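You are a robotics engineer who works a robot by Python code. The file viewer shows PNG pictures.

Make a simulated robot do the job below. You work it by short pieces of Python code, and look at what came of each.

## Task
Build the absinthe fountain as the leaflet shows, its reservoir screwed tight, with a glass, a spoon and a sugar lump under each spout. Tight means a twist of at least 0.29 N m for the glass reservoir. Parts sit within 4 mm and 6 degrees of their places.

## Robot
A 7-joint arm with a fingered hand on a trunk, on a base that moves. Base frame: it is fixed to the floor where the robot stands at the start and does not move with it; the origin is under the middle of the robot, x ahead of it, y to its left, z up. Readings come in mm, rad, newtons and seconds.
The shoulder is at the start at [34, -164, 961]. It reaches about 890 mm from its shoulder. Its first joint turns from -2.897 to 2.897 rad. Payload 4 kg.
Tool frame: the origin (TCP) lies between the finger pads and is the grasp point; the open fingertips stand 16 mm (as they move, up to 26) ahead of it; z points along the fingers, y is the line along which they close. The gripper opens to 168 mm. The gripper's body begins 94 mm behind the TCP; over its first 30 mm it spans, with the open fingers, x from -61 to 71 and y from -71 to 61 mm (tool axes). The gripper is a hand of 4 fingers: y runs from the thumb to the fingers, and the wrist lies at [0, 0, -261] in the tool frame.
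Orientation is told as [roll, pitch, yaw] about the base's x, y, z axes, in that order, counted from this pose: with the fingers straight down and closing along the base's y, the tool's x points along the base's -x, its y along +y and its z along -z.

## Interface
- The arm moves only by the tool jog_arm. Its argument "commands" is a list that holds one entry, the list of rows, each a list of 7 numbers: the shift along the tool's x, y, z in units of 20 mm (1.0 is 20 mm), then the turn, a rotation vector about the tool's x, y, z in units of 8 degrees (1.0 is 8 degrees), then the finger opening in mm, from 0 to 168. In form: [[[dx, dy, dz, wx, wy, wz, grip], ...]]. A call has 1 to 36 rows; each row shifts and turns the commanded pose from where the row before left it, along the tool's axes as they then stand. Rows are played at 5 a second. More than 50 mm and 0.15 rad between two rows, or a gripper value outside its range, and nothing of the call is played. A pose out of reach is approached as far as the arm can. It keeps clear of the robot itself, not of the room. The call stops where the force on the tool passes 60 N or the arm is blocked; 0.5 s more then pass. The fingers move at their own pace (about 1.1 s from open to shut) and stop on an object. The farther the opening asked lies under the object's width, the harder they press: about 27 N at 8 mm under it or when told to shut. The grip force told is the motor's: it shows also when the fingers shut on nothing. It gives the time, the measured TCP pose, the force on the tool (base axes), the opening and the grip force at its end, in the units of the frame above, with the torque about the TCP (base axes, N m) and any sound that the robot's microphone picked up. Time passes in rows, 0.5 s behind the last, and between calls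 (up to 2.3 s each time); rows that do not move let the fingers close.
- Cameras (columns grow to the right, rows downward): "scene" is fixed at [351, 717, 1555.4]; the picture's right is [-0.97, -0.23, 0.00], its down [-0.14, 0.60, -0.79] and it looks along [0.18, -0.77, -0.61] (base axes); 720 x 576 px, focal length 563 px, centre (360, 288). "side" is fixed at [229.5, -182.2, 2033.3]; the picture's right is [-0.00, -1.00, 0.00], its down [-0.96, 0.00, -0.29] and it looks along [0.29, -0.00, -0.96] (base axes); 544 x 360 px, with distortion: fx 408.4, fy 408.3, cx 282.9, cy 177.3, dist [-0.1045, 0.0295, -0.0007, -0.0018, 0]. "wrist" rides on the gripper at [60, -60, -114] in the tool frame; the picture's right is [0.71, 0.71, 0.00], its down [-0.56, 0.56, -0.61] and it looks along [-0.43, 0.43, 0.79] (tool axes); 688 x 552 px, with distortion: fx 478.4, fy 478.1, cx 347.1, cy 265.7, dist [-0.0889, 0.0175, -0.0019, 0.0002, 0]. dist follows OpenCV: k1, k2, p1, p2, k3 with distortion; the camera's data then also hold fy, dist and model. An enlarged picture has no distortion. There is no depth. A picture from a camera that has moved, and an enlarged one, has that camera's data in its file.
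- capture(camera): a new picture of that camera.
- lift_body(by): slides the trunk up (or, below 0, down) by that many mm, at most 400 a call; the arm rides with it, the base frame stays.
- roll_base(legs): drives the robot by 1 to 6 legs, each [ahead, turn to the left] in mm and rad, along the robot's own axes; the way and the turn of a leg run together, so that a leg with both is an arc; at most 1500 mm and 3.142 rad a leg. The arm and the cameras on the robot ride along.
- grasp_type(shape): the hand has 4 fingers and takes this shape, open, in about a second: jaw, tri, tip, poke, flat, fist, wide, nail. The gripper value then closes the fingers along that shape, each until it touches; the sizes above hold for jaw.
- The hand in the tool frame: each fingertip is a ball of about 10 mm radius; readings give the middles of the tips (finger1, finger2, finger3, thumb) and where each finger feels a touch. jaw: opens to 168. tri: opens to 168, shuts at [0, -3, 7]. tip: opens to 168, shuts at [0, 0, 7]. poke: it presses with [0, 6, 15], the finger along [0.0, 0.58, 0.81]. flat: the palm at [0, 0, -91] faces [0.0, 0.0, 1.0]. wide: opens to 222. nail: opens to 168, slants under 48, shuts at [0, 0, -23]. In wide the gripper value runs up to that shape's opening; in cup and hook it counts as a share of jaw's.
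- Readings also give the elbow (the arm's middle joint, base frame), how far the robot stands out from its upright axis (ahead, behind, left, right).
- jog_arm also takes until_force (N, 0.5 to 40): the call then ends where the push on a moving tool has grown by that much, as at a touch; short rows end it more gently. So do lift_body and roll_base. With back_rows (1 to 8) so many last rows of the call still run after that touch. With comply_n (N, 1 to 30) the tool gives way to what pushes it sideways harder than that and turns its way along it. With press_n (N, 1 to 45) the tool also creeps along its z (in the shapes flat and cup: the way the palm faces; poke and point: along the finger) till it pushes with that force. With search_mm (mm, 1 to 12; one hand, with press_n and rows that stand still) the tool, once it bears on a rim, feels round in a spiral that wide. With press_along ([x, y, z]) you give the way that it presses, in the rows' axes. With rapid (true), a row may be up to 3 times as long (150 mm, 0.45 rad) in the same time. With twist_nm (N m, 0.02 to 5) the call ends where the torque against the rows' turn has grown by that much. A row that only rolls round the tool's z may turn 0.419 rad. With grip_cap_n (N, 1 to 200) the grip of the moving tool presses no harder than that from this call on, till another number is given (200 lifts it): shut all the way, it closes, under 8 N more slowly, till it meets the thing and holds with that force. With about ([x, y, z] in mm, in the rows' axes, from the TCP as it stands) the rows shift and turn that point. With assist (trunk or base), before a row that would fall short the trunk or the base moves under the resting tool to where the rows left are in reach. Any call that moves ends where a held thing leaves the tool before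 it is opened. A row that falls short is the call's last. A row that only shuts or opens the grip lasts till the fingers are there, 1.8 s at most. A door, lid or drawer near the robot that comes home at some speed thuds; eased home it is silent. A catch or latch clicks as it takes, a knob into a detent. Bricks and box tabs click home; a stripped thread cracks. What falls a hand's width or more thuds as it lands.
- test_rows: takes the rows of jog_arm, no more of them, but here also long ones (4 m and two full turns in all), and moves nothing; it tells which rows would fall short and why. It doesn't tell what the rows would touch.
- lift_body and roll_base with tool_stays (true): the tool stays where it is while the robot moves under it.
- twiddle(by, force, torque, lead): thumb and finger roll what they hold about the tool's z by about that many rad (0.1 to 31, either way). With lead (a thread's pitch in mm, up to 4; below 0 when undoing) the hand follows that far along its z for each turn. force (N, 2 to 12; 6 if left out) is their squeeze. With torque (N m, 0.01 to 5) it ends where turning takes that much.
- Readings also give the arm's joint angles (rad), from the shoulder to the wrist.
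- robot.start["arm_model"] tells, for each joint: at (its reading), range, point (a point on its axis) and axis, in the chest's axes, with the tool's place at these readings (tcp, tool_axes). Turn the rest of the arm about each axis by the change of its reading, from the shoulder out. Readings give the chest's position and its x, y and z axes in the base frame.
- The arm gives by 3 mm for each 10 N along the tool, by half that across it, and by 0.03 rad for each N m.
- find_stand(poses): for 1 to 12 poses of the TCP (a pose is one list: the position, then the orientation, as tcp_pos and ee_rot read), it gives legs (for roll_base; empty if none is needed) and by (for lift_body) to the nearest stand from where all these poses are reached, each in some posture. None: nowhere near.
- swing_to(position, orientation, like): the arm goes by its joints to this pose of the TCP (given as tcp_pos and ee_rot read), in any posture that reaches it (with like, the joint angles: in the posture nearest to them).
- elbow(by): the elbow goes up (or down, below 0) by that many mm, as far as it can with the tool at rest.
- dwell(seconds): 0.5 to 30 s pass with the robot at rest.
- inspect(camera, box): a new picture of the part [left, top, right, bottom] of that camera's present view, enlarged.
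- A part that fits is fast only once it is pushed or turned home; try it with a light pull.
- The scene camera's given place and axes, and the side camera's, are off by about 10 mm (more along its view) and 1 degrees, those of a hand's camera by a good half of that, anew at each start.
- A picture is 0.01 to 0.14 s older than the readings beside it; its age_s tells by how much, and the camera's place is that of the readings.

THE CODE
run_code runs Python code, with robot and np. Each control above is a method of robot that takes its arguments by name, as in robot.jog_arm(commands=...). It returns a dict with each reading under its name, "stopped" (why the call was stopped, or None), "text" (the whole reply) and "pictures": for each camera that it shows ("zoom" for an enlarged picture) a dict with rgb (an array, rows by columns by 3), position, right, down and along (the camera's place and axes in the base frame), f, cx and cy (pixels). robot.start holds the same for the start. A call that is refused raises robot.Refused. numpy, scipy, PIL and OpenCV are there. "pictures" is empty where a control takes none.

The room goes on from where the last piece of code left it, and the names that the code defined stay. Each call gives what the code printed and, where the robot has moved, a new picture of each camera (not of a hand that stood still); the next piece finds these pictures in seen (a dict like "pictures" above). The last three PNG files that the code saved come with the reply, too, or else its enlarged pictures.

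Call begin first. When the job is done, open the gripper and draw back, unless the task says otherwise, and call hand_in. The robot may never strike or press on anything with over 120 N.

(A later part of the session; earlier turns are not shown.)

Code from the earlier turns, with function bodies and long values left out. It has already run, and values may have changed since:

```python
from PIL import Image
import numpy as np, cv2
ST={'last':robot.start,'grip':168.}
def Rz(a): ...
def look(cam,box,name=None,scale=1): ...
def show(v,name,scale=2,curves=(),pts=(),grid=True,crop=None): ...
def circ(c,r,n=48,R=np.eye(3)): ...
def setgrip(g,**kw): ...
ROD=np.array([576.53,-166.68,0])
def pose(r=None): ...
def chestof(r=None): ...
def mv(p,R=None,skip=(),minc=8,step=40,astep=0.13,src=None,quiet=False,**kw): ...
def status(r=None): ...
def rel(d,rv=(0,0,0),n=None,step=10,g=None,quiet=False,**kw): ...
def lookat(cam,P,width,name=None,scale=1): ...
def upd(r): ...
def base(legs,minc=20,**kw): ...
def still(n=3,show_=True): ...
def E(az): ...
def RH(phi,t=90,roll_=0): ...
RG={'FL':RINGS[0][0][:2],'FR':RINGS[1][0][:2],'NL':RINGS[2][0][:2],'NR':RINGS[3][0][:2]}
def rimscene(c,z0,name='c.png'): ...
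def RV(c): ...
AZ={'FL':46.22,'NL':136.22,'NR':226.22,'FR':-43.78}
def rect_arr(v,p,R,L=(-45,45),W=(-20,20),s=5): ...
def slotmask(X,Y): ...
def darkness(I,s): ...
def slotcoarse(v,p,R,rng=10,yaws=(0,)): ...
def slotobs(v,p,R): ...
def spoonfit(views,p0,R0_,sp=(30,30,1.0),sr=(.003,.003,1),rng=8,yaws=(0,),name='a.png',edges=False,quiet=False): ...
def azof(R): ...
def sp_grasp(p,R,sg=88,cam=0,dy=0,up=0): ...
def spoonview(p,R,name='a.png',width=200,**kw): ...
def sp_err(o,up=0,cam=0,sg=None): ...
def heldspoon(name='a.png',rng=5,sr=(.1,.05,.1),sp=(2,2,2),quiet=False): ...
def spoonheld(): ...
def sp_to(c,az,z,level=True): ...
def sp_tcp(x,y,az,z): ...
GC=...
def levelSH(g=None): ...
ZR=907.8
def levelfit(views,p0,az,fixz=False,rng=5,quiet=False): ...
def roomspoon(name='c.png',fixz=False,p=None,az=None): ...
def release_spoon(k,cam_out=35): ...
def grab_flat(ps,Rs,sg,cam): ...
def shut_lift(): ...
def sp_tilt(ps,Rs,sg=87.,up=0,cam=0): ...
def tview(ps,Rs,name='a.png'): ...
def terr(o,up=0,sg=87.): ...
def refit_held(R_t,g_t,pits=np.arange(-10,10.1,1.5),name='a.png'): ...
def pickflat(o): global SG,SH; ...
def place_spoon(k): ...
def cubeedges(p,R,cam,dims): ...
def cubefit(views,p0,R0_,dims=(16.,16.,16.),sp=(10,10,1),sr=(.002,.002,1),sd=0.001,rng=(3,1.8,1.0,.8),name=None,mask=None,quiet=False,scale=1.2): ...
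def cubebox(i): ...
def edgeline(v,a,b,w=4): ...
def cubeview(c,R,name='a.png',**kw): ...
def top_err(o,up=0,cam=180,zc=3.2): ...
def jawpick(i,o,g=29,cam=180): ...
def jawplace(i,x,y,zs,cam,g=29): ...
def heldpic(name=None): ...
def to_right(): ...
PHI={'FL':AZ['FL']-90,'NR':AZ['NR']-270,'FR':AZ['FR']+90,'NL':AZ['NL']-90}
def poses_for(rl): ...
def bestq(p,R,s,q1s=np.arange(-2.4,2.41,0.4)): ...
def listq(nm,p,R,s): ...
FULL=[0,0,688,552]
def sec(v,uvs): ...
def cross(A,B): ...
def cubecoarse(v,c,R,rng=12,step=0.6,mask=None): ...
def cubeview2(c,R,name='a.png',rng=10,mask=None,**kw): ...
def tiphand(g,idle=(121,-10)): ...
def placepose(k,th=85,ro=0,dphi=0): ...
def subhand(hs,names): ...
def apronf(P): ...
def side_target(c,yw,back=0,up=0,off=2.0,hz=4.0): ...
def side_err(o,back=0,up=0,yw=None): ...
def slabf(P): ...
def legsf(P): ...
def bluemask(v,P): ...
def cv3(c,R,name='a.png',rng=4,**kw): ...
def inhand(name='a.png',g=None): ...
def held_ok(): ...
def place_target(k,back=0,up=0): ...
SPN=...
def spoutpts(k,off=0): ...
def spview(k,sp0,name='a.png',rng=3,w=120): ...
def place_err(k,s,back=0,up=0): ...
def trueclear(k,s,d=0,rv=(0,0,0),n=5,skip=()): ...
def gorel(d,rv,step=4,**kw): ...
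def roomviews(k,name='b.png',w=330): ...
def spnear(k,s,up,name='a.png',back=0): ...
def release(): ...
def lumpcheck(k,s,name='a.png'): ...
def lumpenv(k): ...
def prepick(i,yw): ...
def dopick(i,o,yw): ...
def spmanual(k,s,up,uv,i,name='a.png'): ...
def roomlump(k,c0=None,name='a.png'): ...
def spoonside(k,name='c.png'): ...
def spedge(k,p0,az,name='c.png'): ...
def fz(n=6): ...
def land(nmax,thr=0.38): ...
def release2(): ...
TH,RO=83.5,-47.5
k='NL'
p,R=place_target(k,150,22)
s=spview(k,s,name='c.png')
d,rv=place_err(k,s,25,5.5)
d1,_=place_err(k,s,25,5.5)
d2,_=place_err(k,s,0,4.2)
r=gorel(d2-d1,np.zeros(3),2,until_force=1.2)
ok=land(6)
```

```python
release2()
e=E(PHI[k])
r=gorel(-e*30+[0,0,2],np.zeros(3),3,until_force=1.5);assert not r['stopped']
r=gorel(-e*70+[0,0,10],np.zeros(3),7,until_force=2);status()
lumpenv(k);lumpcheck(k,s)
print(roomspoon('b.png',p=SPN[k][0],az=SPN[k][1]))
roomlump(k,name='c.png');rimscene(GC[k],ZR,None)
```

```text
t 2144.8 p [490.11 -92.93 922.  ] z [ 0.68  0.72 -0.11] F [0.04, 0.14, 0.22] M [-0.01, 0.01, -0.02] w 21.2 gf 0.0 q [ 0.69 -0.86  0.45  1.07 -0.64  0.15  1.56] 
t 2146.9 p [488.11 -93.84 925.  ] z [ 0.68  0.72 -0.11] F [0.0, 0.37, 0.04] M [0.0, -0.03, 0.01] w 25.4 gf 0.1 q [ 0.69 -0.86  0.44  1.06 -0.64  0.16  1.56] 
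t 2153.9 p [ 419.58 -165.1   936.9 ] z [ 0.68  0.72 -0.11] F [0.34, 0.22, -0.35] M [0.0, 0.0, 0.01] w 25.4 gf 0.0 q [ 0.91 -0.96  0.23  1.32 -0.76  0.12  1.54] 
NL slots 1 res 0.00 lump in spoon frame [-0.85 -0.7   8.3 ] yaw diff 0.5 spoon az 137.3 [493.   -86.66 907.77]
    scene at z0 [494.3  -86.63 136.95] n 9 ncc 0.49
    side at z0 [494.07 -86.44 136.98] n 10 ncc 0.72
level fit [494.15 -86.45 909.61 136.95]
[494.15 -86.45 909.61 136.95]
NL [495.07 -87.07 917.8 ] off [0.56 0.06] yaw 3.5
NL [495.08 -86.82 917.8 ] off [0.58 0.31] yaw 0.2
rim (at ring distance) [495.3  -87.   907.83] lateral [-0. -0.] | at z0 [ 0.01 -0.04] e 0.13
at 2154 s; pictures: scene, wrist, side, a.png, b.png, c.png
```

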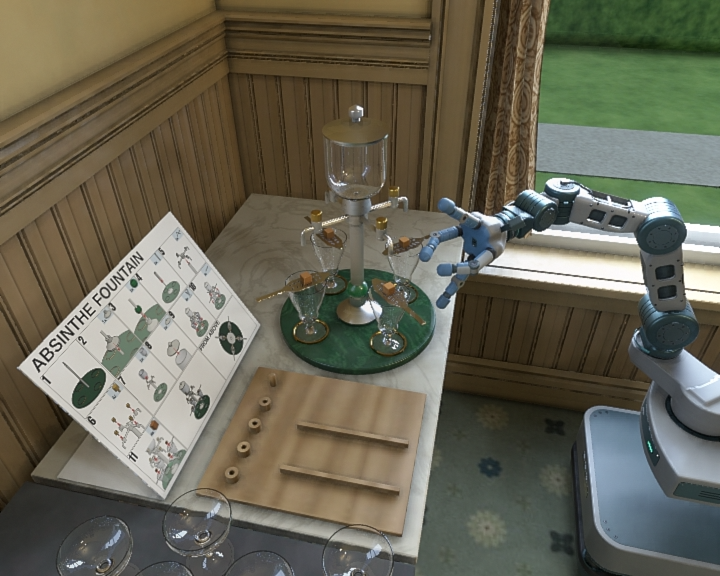

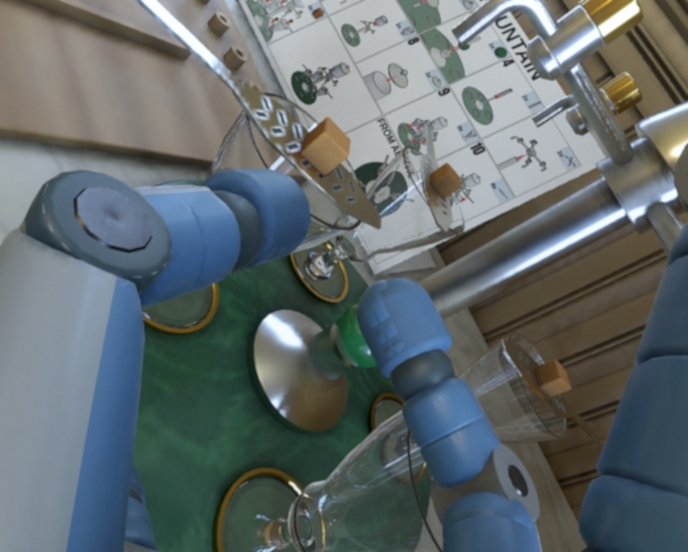

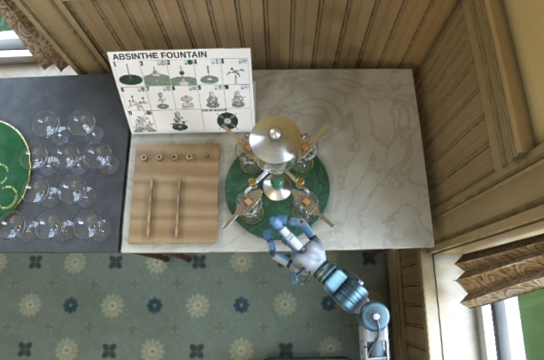

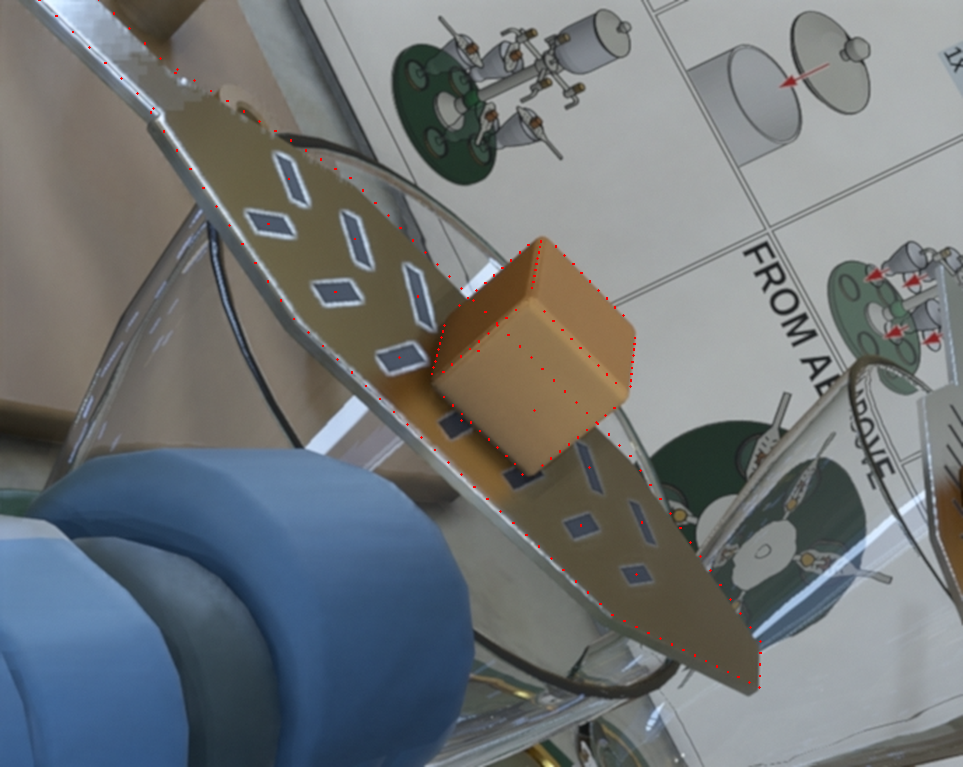

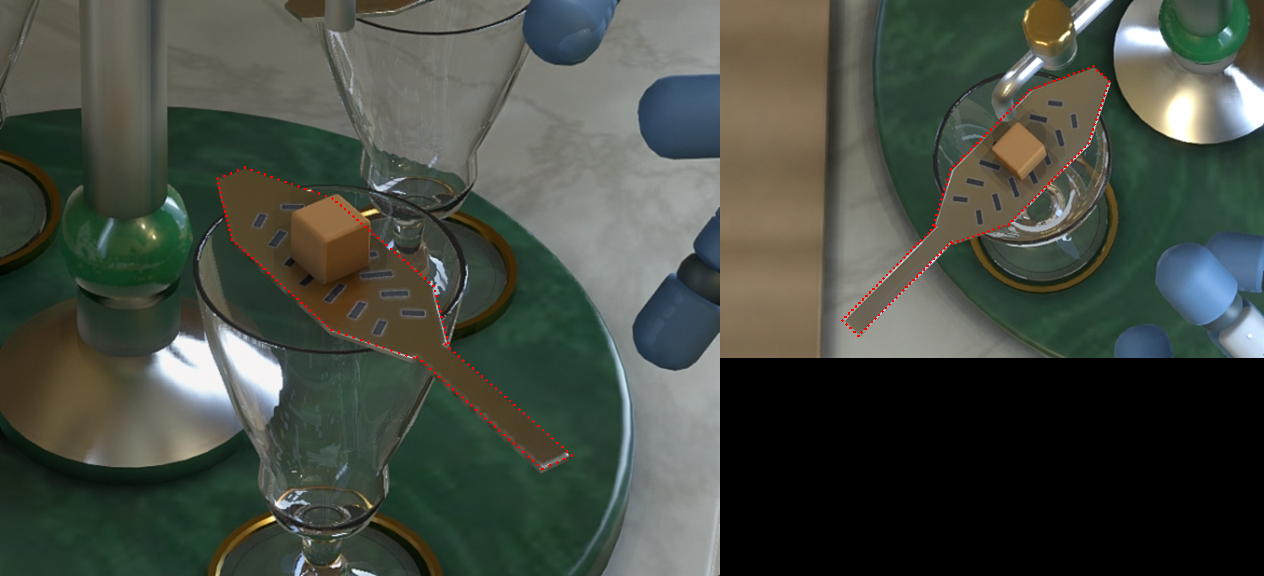

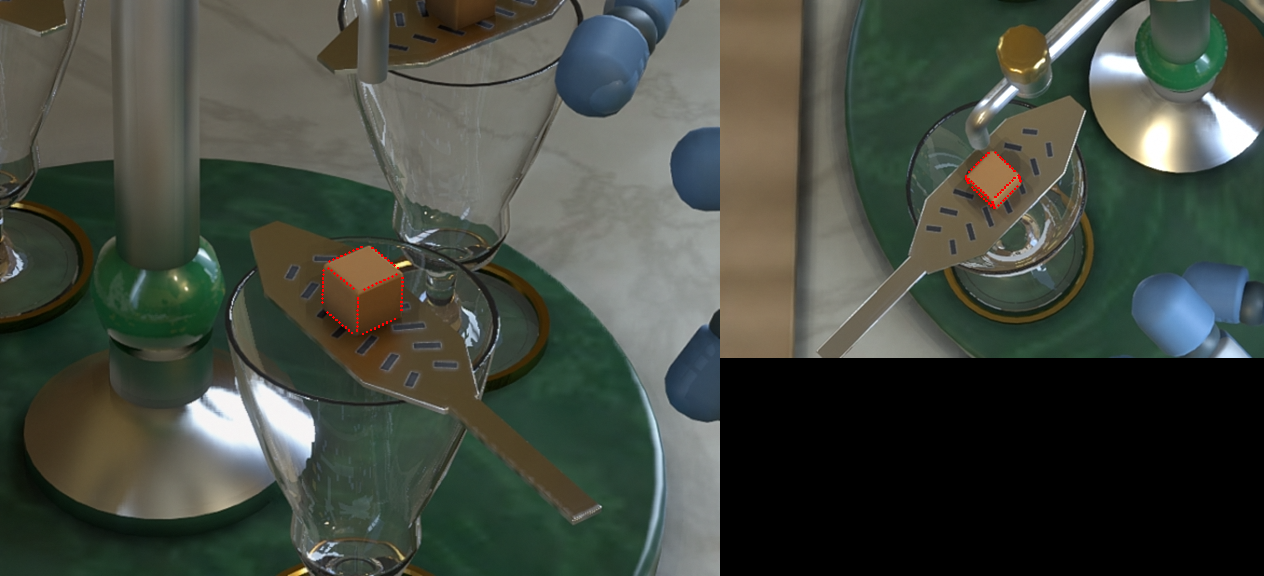

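```python
mv([385,-203,955],step=15,minc=15,quiet=True)
mv([340,-200,1000],RH(28,83,-45),step=20,astep=0.08,minc=25)
vf=look('wrist',FULL);show(vf,'a.png',1.5)
```

```text
t 2156.6 p [ 339.31 -198.18  998.8 ] z [ 0.87  0.47 -0.13] F [-0.1, 0.4, 0.0] M [0.03, 0.01, 0.0] w 25.4 gf 0.1 q [ 0.87 -1.26 -0.25  1.62 -0.1   0.32  1.59] 
   clr [(70.8, 'table', 'f3t', 0.17), (71.7, 'spNR', 'f2p', 0.17)]
at 2157 s; pictures: scene, wrist, side, a.png
```

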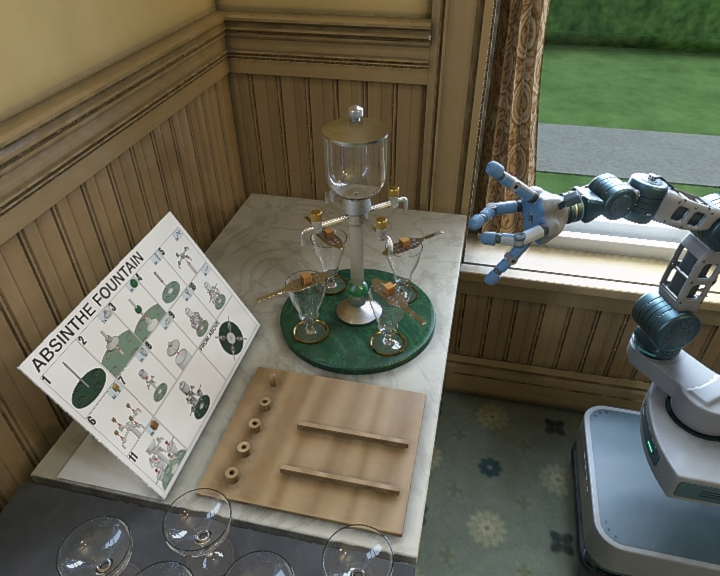

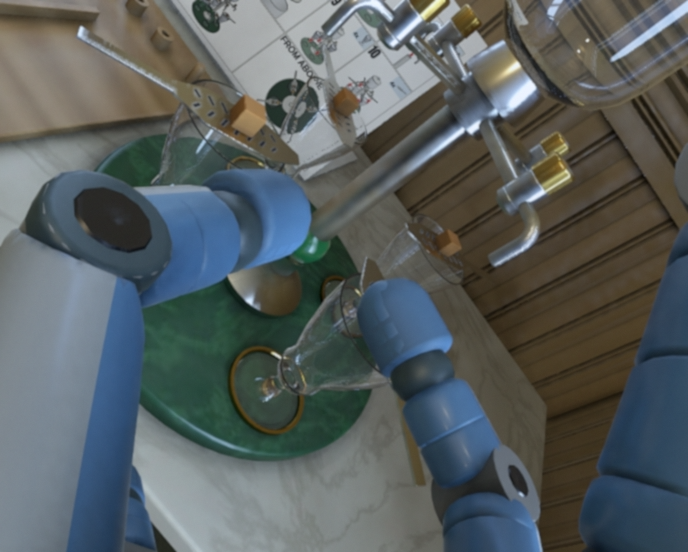

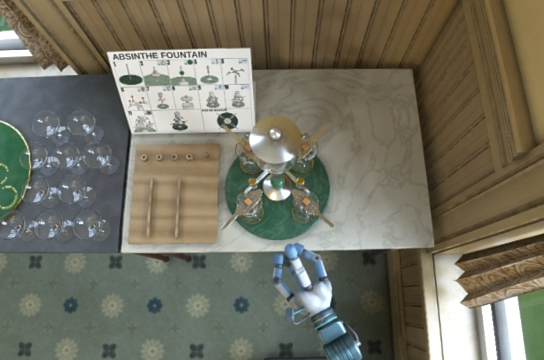

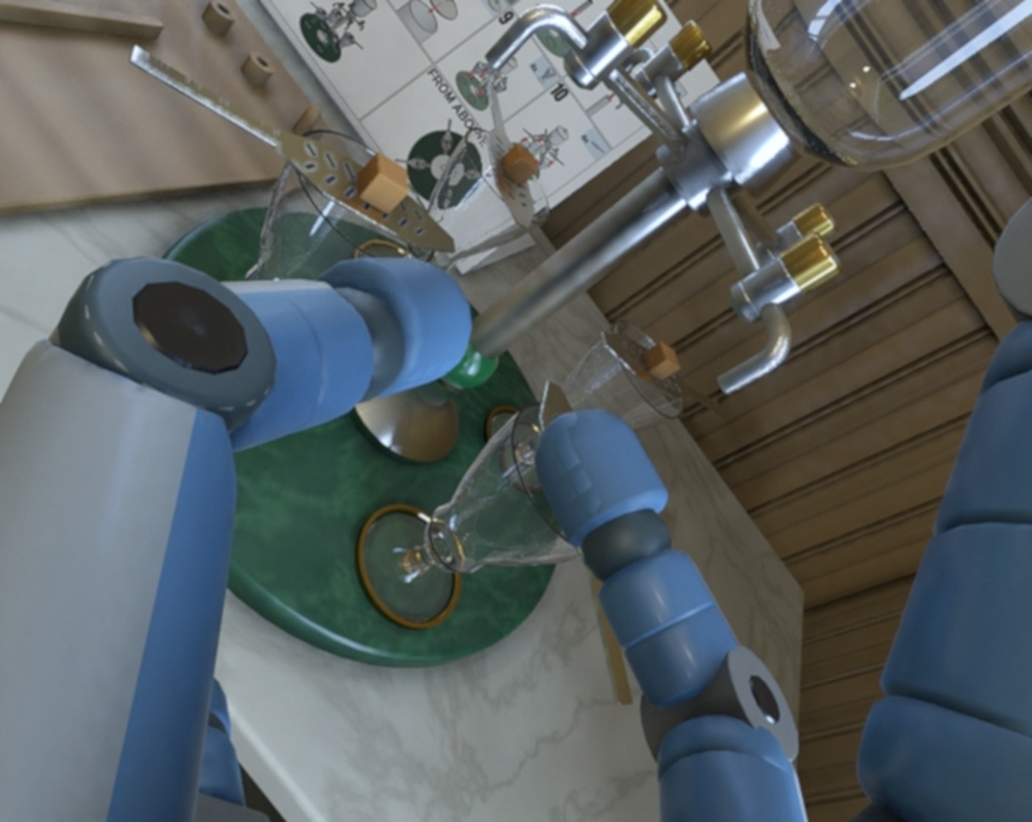

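```python
mv([290,-230,1000],RH(5,83,-45),step=20,astep=0.08,minc=25,quiet=True)
r=base([[-110,0]]);assert not r['stopped']
setgrip(168,grip_cap_n=200);upd(robot.dwell(seconds=10));still(1);
for kk in ('FL','FR','NL','NR'):
    print('==',kk,'ring',RG[kk]);P_=rimscene(GC[kk],ZR,None);x=roomspoon(None,p=SPN[kk][0],az=SPN[kk][1])
    print('   glass-ring',P_[:2]-RG[kk],'spoon-ring',x[:2]-RG[kk],'spoon az err %.1f'%((x[3]-AZ[kk]+180)%360-180));roomlump(kk,name='c.png')
v=lookat('scene',[*ROD[:2],990],640);show(v,'a.png',1.5)
v=lookat('side',[*ROD[:2],920],520);show(v,'b.png',1.9)
v=look('side',[100,45,260,140]);show(v,'c.png',1.9)
```

```text
baseclear ([(160.8, 'spNR', 'f2t'), (162.0, 'table', 'f3t'), (178.8, 'gNR', 'f2t')], array([-387.48, -297.69,  678.6 ]), np.float64(0.4637512353144219))
base [-388.0, -297.0, 0.011] None [592.0, 261.0, 267.0, 267.0]
t 2171.2 p [ 180.65 -231.24 1001.9 ] z [ 0.99  0.08 -0.12] F [-0.01, -0.44, 0.09] M [0.02, 0.01, -0.01] w 167.7 gf 0.1 q [ 0.46 -1.79 -0.42  1.7   1.31  0.2   1.29] 
== FL ring [655.81 -83.9 ]
rim (at ring distance) [657.43 -83.34 907.7 ] lateral [0.03 0.01] | at z0 [-0.02  0.14] e 0.11
    scene at z0 [657.26 -83.71  46.84] n 11 ncc 0.69
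    side at z0 [657.17 -83.83  46.88] n 7 ncc 0.54
level fit [657.55 -84.11 909.09  46.67]
   glass-ring [1.63 0.56] spoon-ring [ 1.75 -0.2 ] spoon az err 0.5
FL [656.69 -83.4  917.8 ] off [0.09 0.22] yaw 1.7
FL [656.17 -83.18 917.8 ] off [-0.44  0.45] yaw -0.2
== FR ring [ 659.35 -246.15]
rim (at ring distance) [ 659.75 -246.2   907.94] lateral [-0. -0.] | at z0 [ 0.07 -0.21] e 0.13
    scene at z0 [ 659.7  -246.68  -43.47] n 9 ncc 0.59
    side at z0 [ 659.51 -246.85  -43.43] n 10 ncc 0.56
level fit [ 659.54 -246.94  909.28  -43.33]
   glass-ring [ 0.4  -0.05] spoon-ring [ 0.19 -0.8 ] spoon az err 0.4
FR [ 659.08 -247.44  917.8 ] off [-0.47 -1.26] yaw 0.0
FR [ 658.53 -247.18  917.8 ] off [-1.02 -1.  ] yaw -1.9
== NL ring [493.71 -87.26]
rim (at ring distance) [495.3  -87.   907.82] lateral [0. 0.] | at z0 [ 0.01 -0.03] e 0.14
    scene at z0 [494.32 -86.61 137.01] n 10 ncc 0.44
    side at z0 [494.07 -86.45 136.97] n 10 ncc 0.70
level fit [494.22 -86.43 909.39 137.07]
   glass-ring [1.59 0.26] spoon-ring [0.51 0.82] spoon az err 0.8
NL [495.04 -87.07 917.8 ] off [0.54 0.06] yaw 3.5
NL [495.08 -86.86 917.8 ] off [0.58 0.27] yaw 0.4
== NR ring [ 497.25 -249.42]
rim (at ring distance) [ 495.91 -249.61  907.56] lateral [-0.04 -0.01] | at z0 [-0.1   0.35] e 0.15
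    scene at z0 [ 496.65 -249.63 -133.09] n 9 ncc 0.39
    side at z0 [ 496.54 -249.29 -132.8 ] n 10 ncc 0.73
level fit [ 496.54 -249.28  909.68  227.04]
   glass-ring [-1.34 -0.19] spoon-ring [-0.71  0.14] spoon az err 0.8
NR [ 495.82 -249.37  917.8 ] off [-0.77  0.14] yaw 1.3
NR [ 495.57 -249.01  917.8 ] off [-1.03  0.5 ] yaw -0.2
at 2171 s; pictures: scene, wrist, side, a.png, b.png, c.png
```

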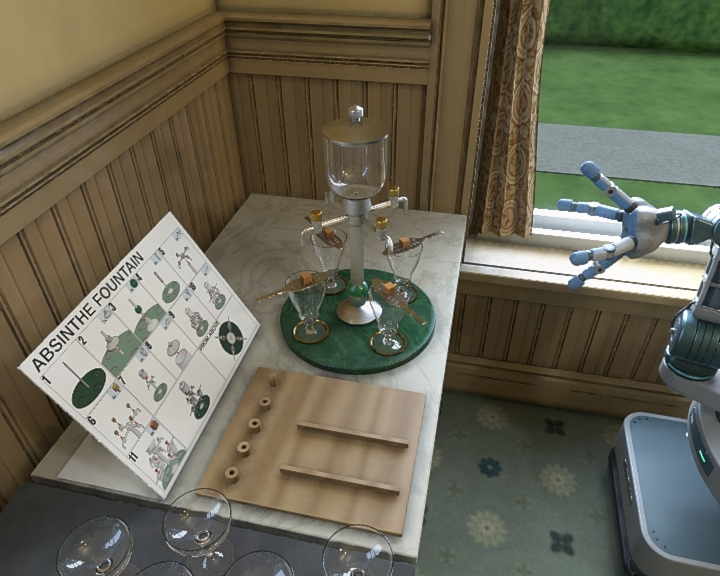

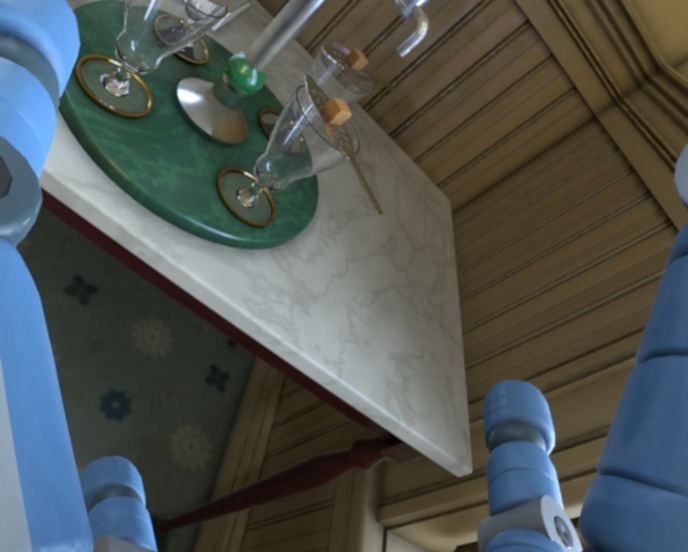

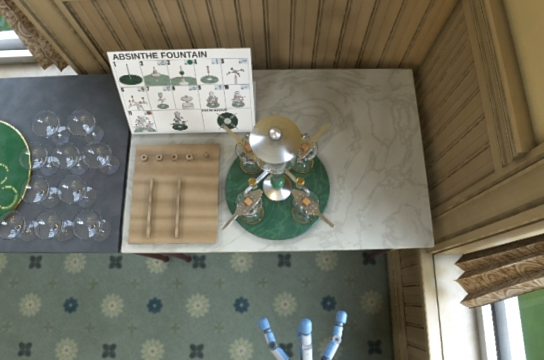

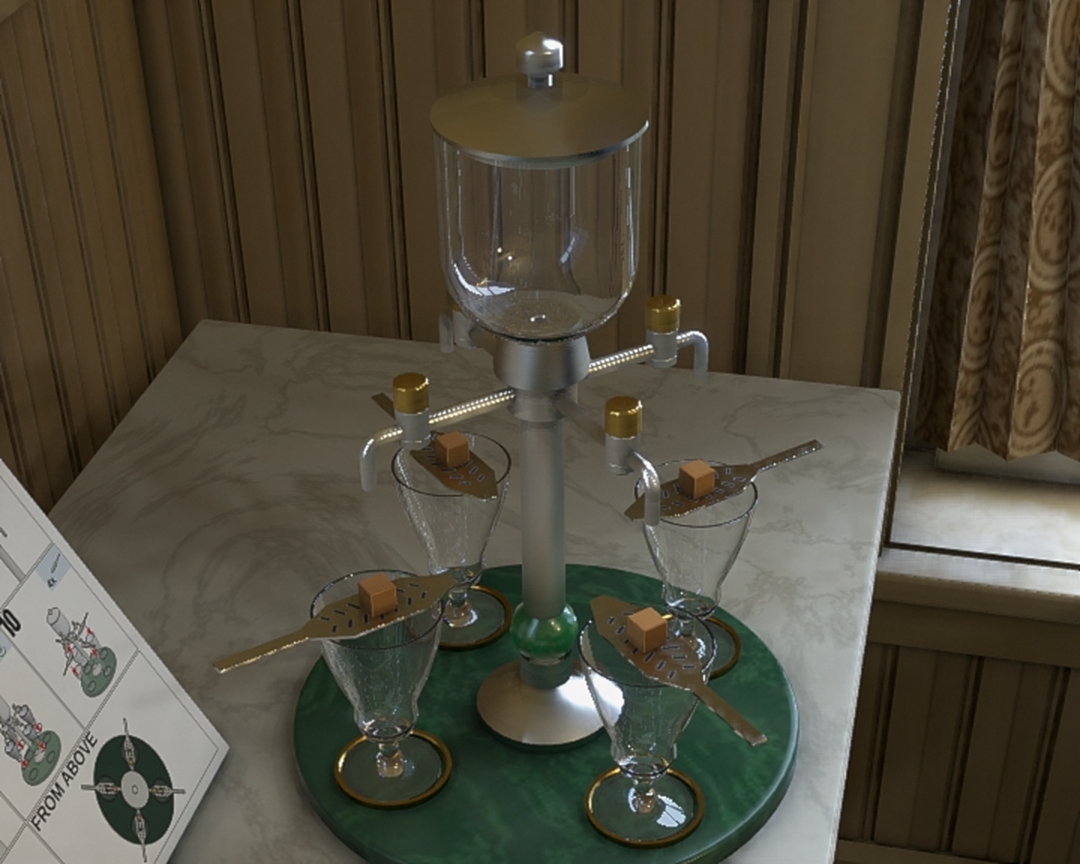

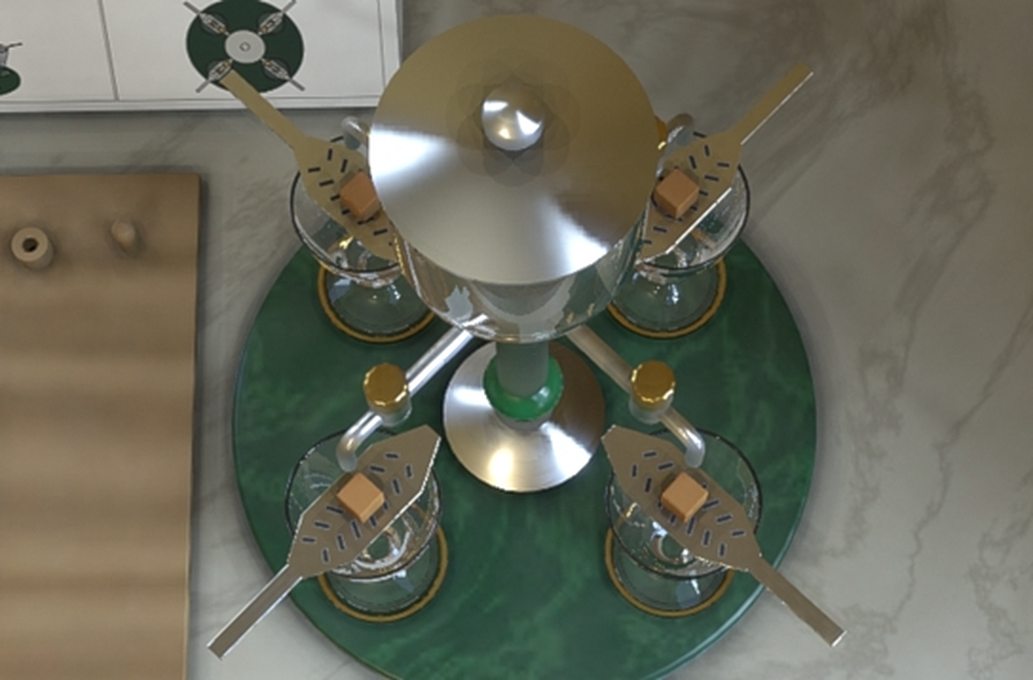

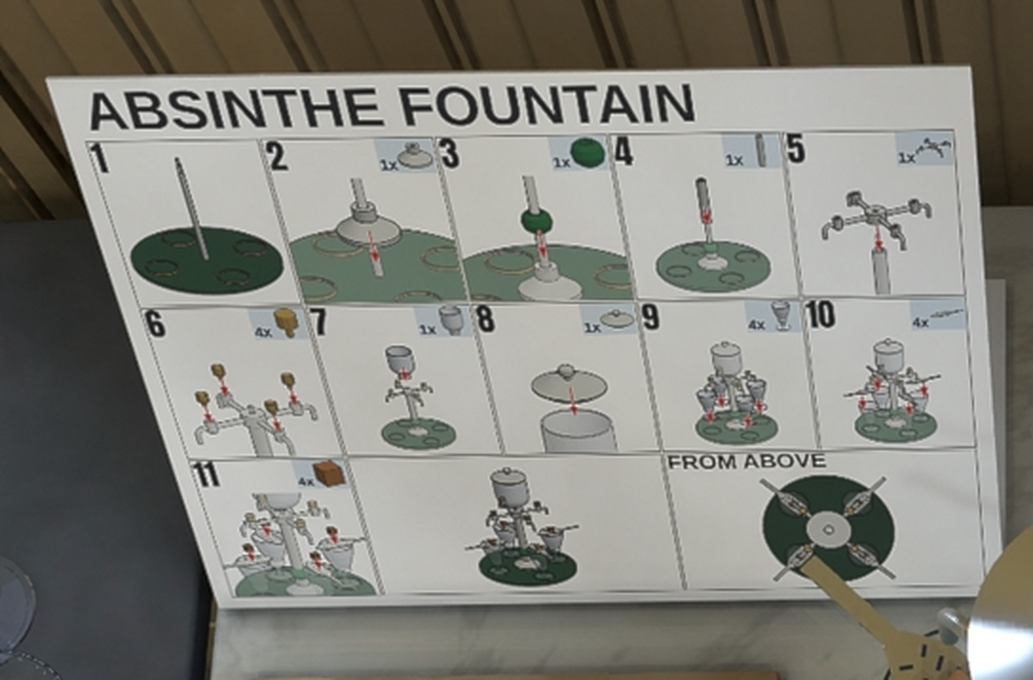

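```python
mv([230,-260,1090],RH(25,105,-45),step=25,astep=0.1,minc=60)
ims=[]
for kk in ('FL','FR','NL','NR'):
    c=np.r_[ROD[:2],0]+E(AZ[kk])*85
    try:
        v=lookat('wrist',c+[0,0,1038],70);ims.append(show(v,None,0.75,[circ(c+[0,0,1053],9.5,40)]))
    except Exception as ex: print(kk,ex)
im=Image.new('RGB',(ims[0].width*2,ims[0].height*2))
for i,a in enumerate(ims): im.paste(a,((i%2)*ims[0].width,(i//2)*ims[0].height))
im.save('a.png')
v=lookat('scene',[*ROD[:2],1035],260);show(v,'b.png',1.5,[circ(np.r_[ROD[:2],1053]+E(AZ[kk])*85,9.5,40) for kk in AZ])
```

```text
t 2172.9 p [ 230.28 -261.09 1090.3 ] z [0.88 0.41 0.26] F [-0.2, 0.3, -0.9] M [-0.01, -0.02, 0.0] w 167.8 gf 0.0 q [ 0.97 -1.18 -0.26  1.67 -0.21 -0.11  1.61] 
   clr [(163.9, 'rightwall', 'elbow', 0.33), (184.5, 'spNR', 'f3t', 1.0)]
at 2173 s; pictures: scene, wrist, side, a.png, b.png
```

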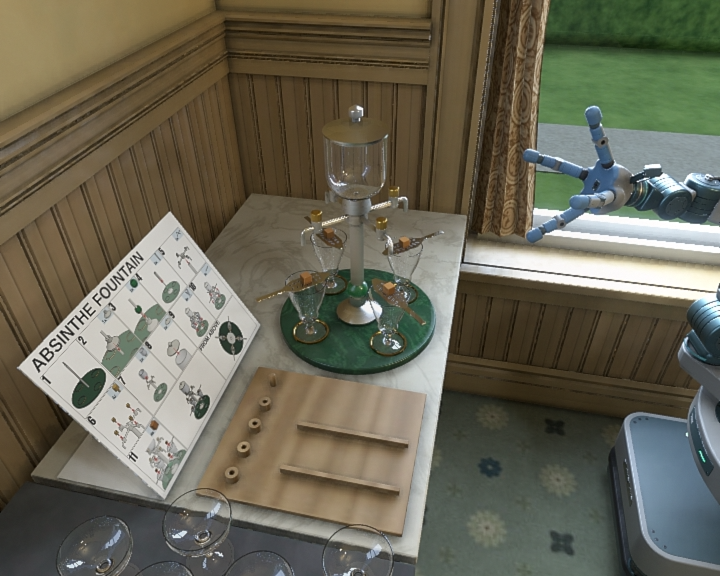

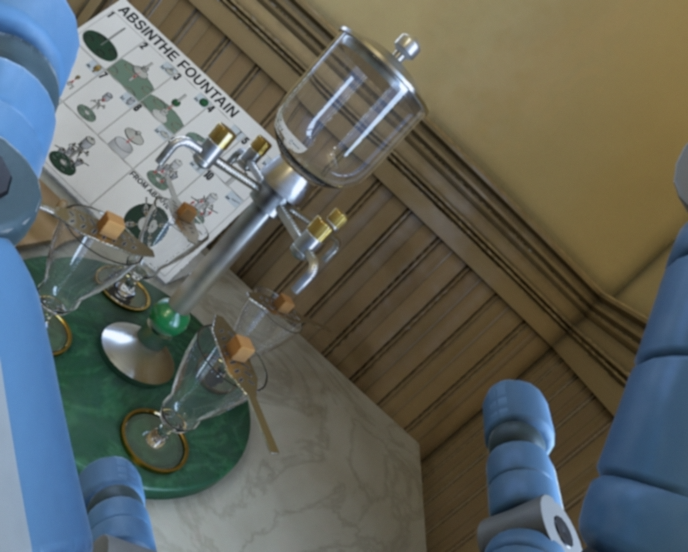

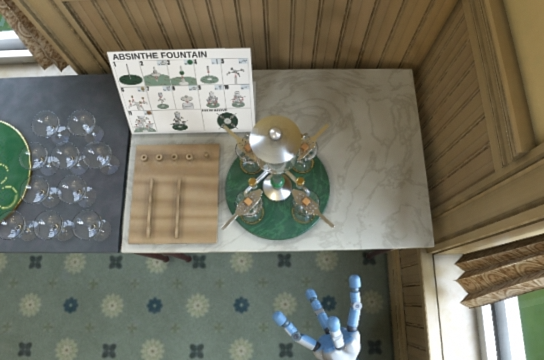

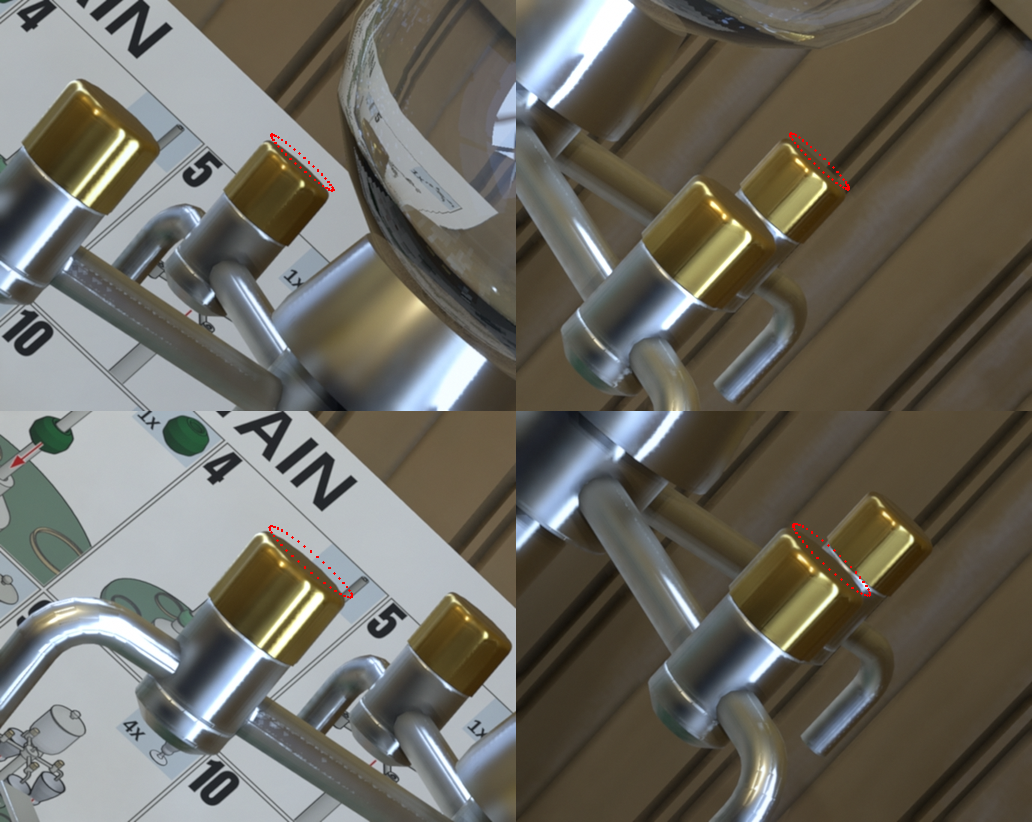

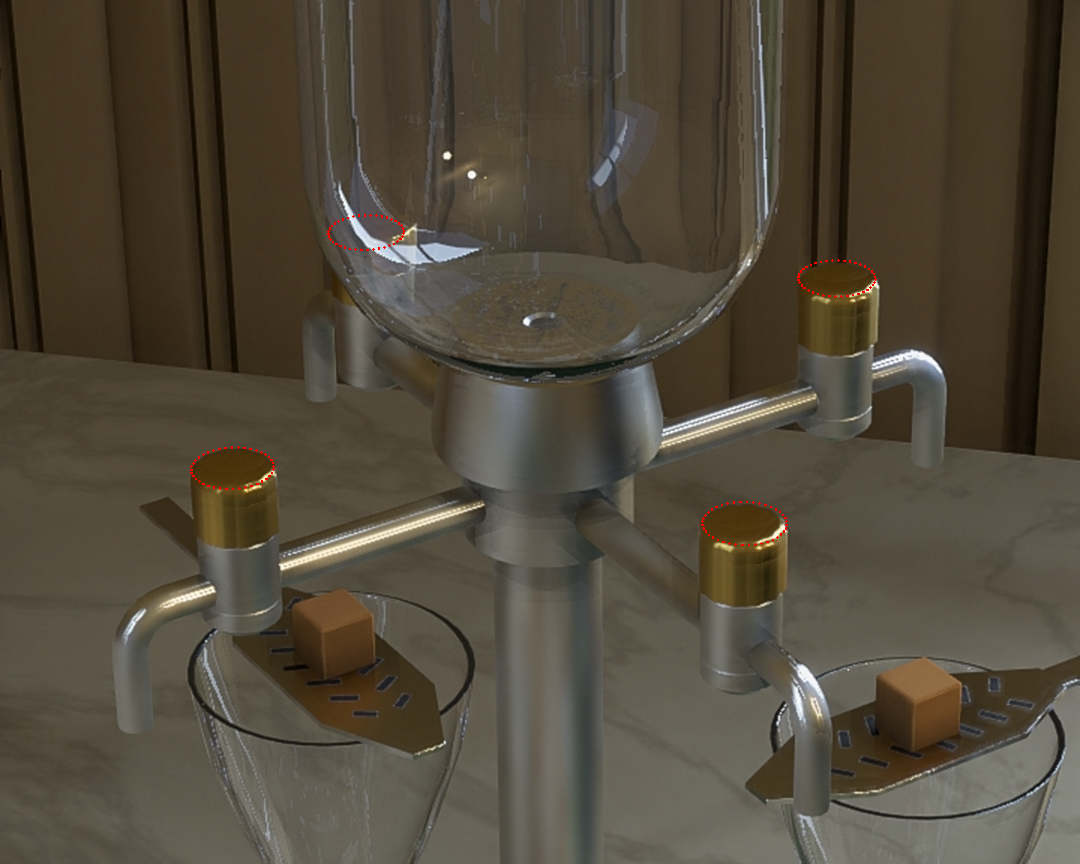

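Request:
hand_in()

```text
Handed in.
```

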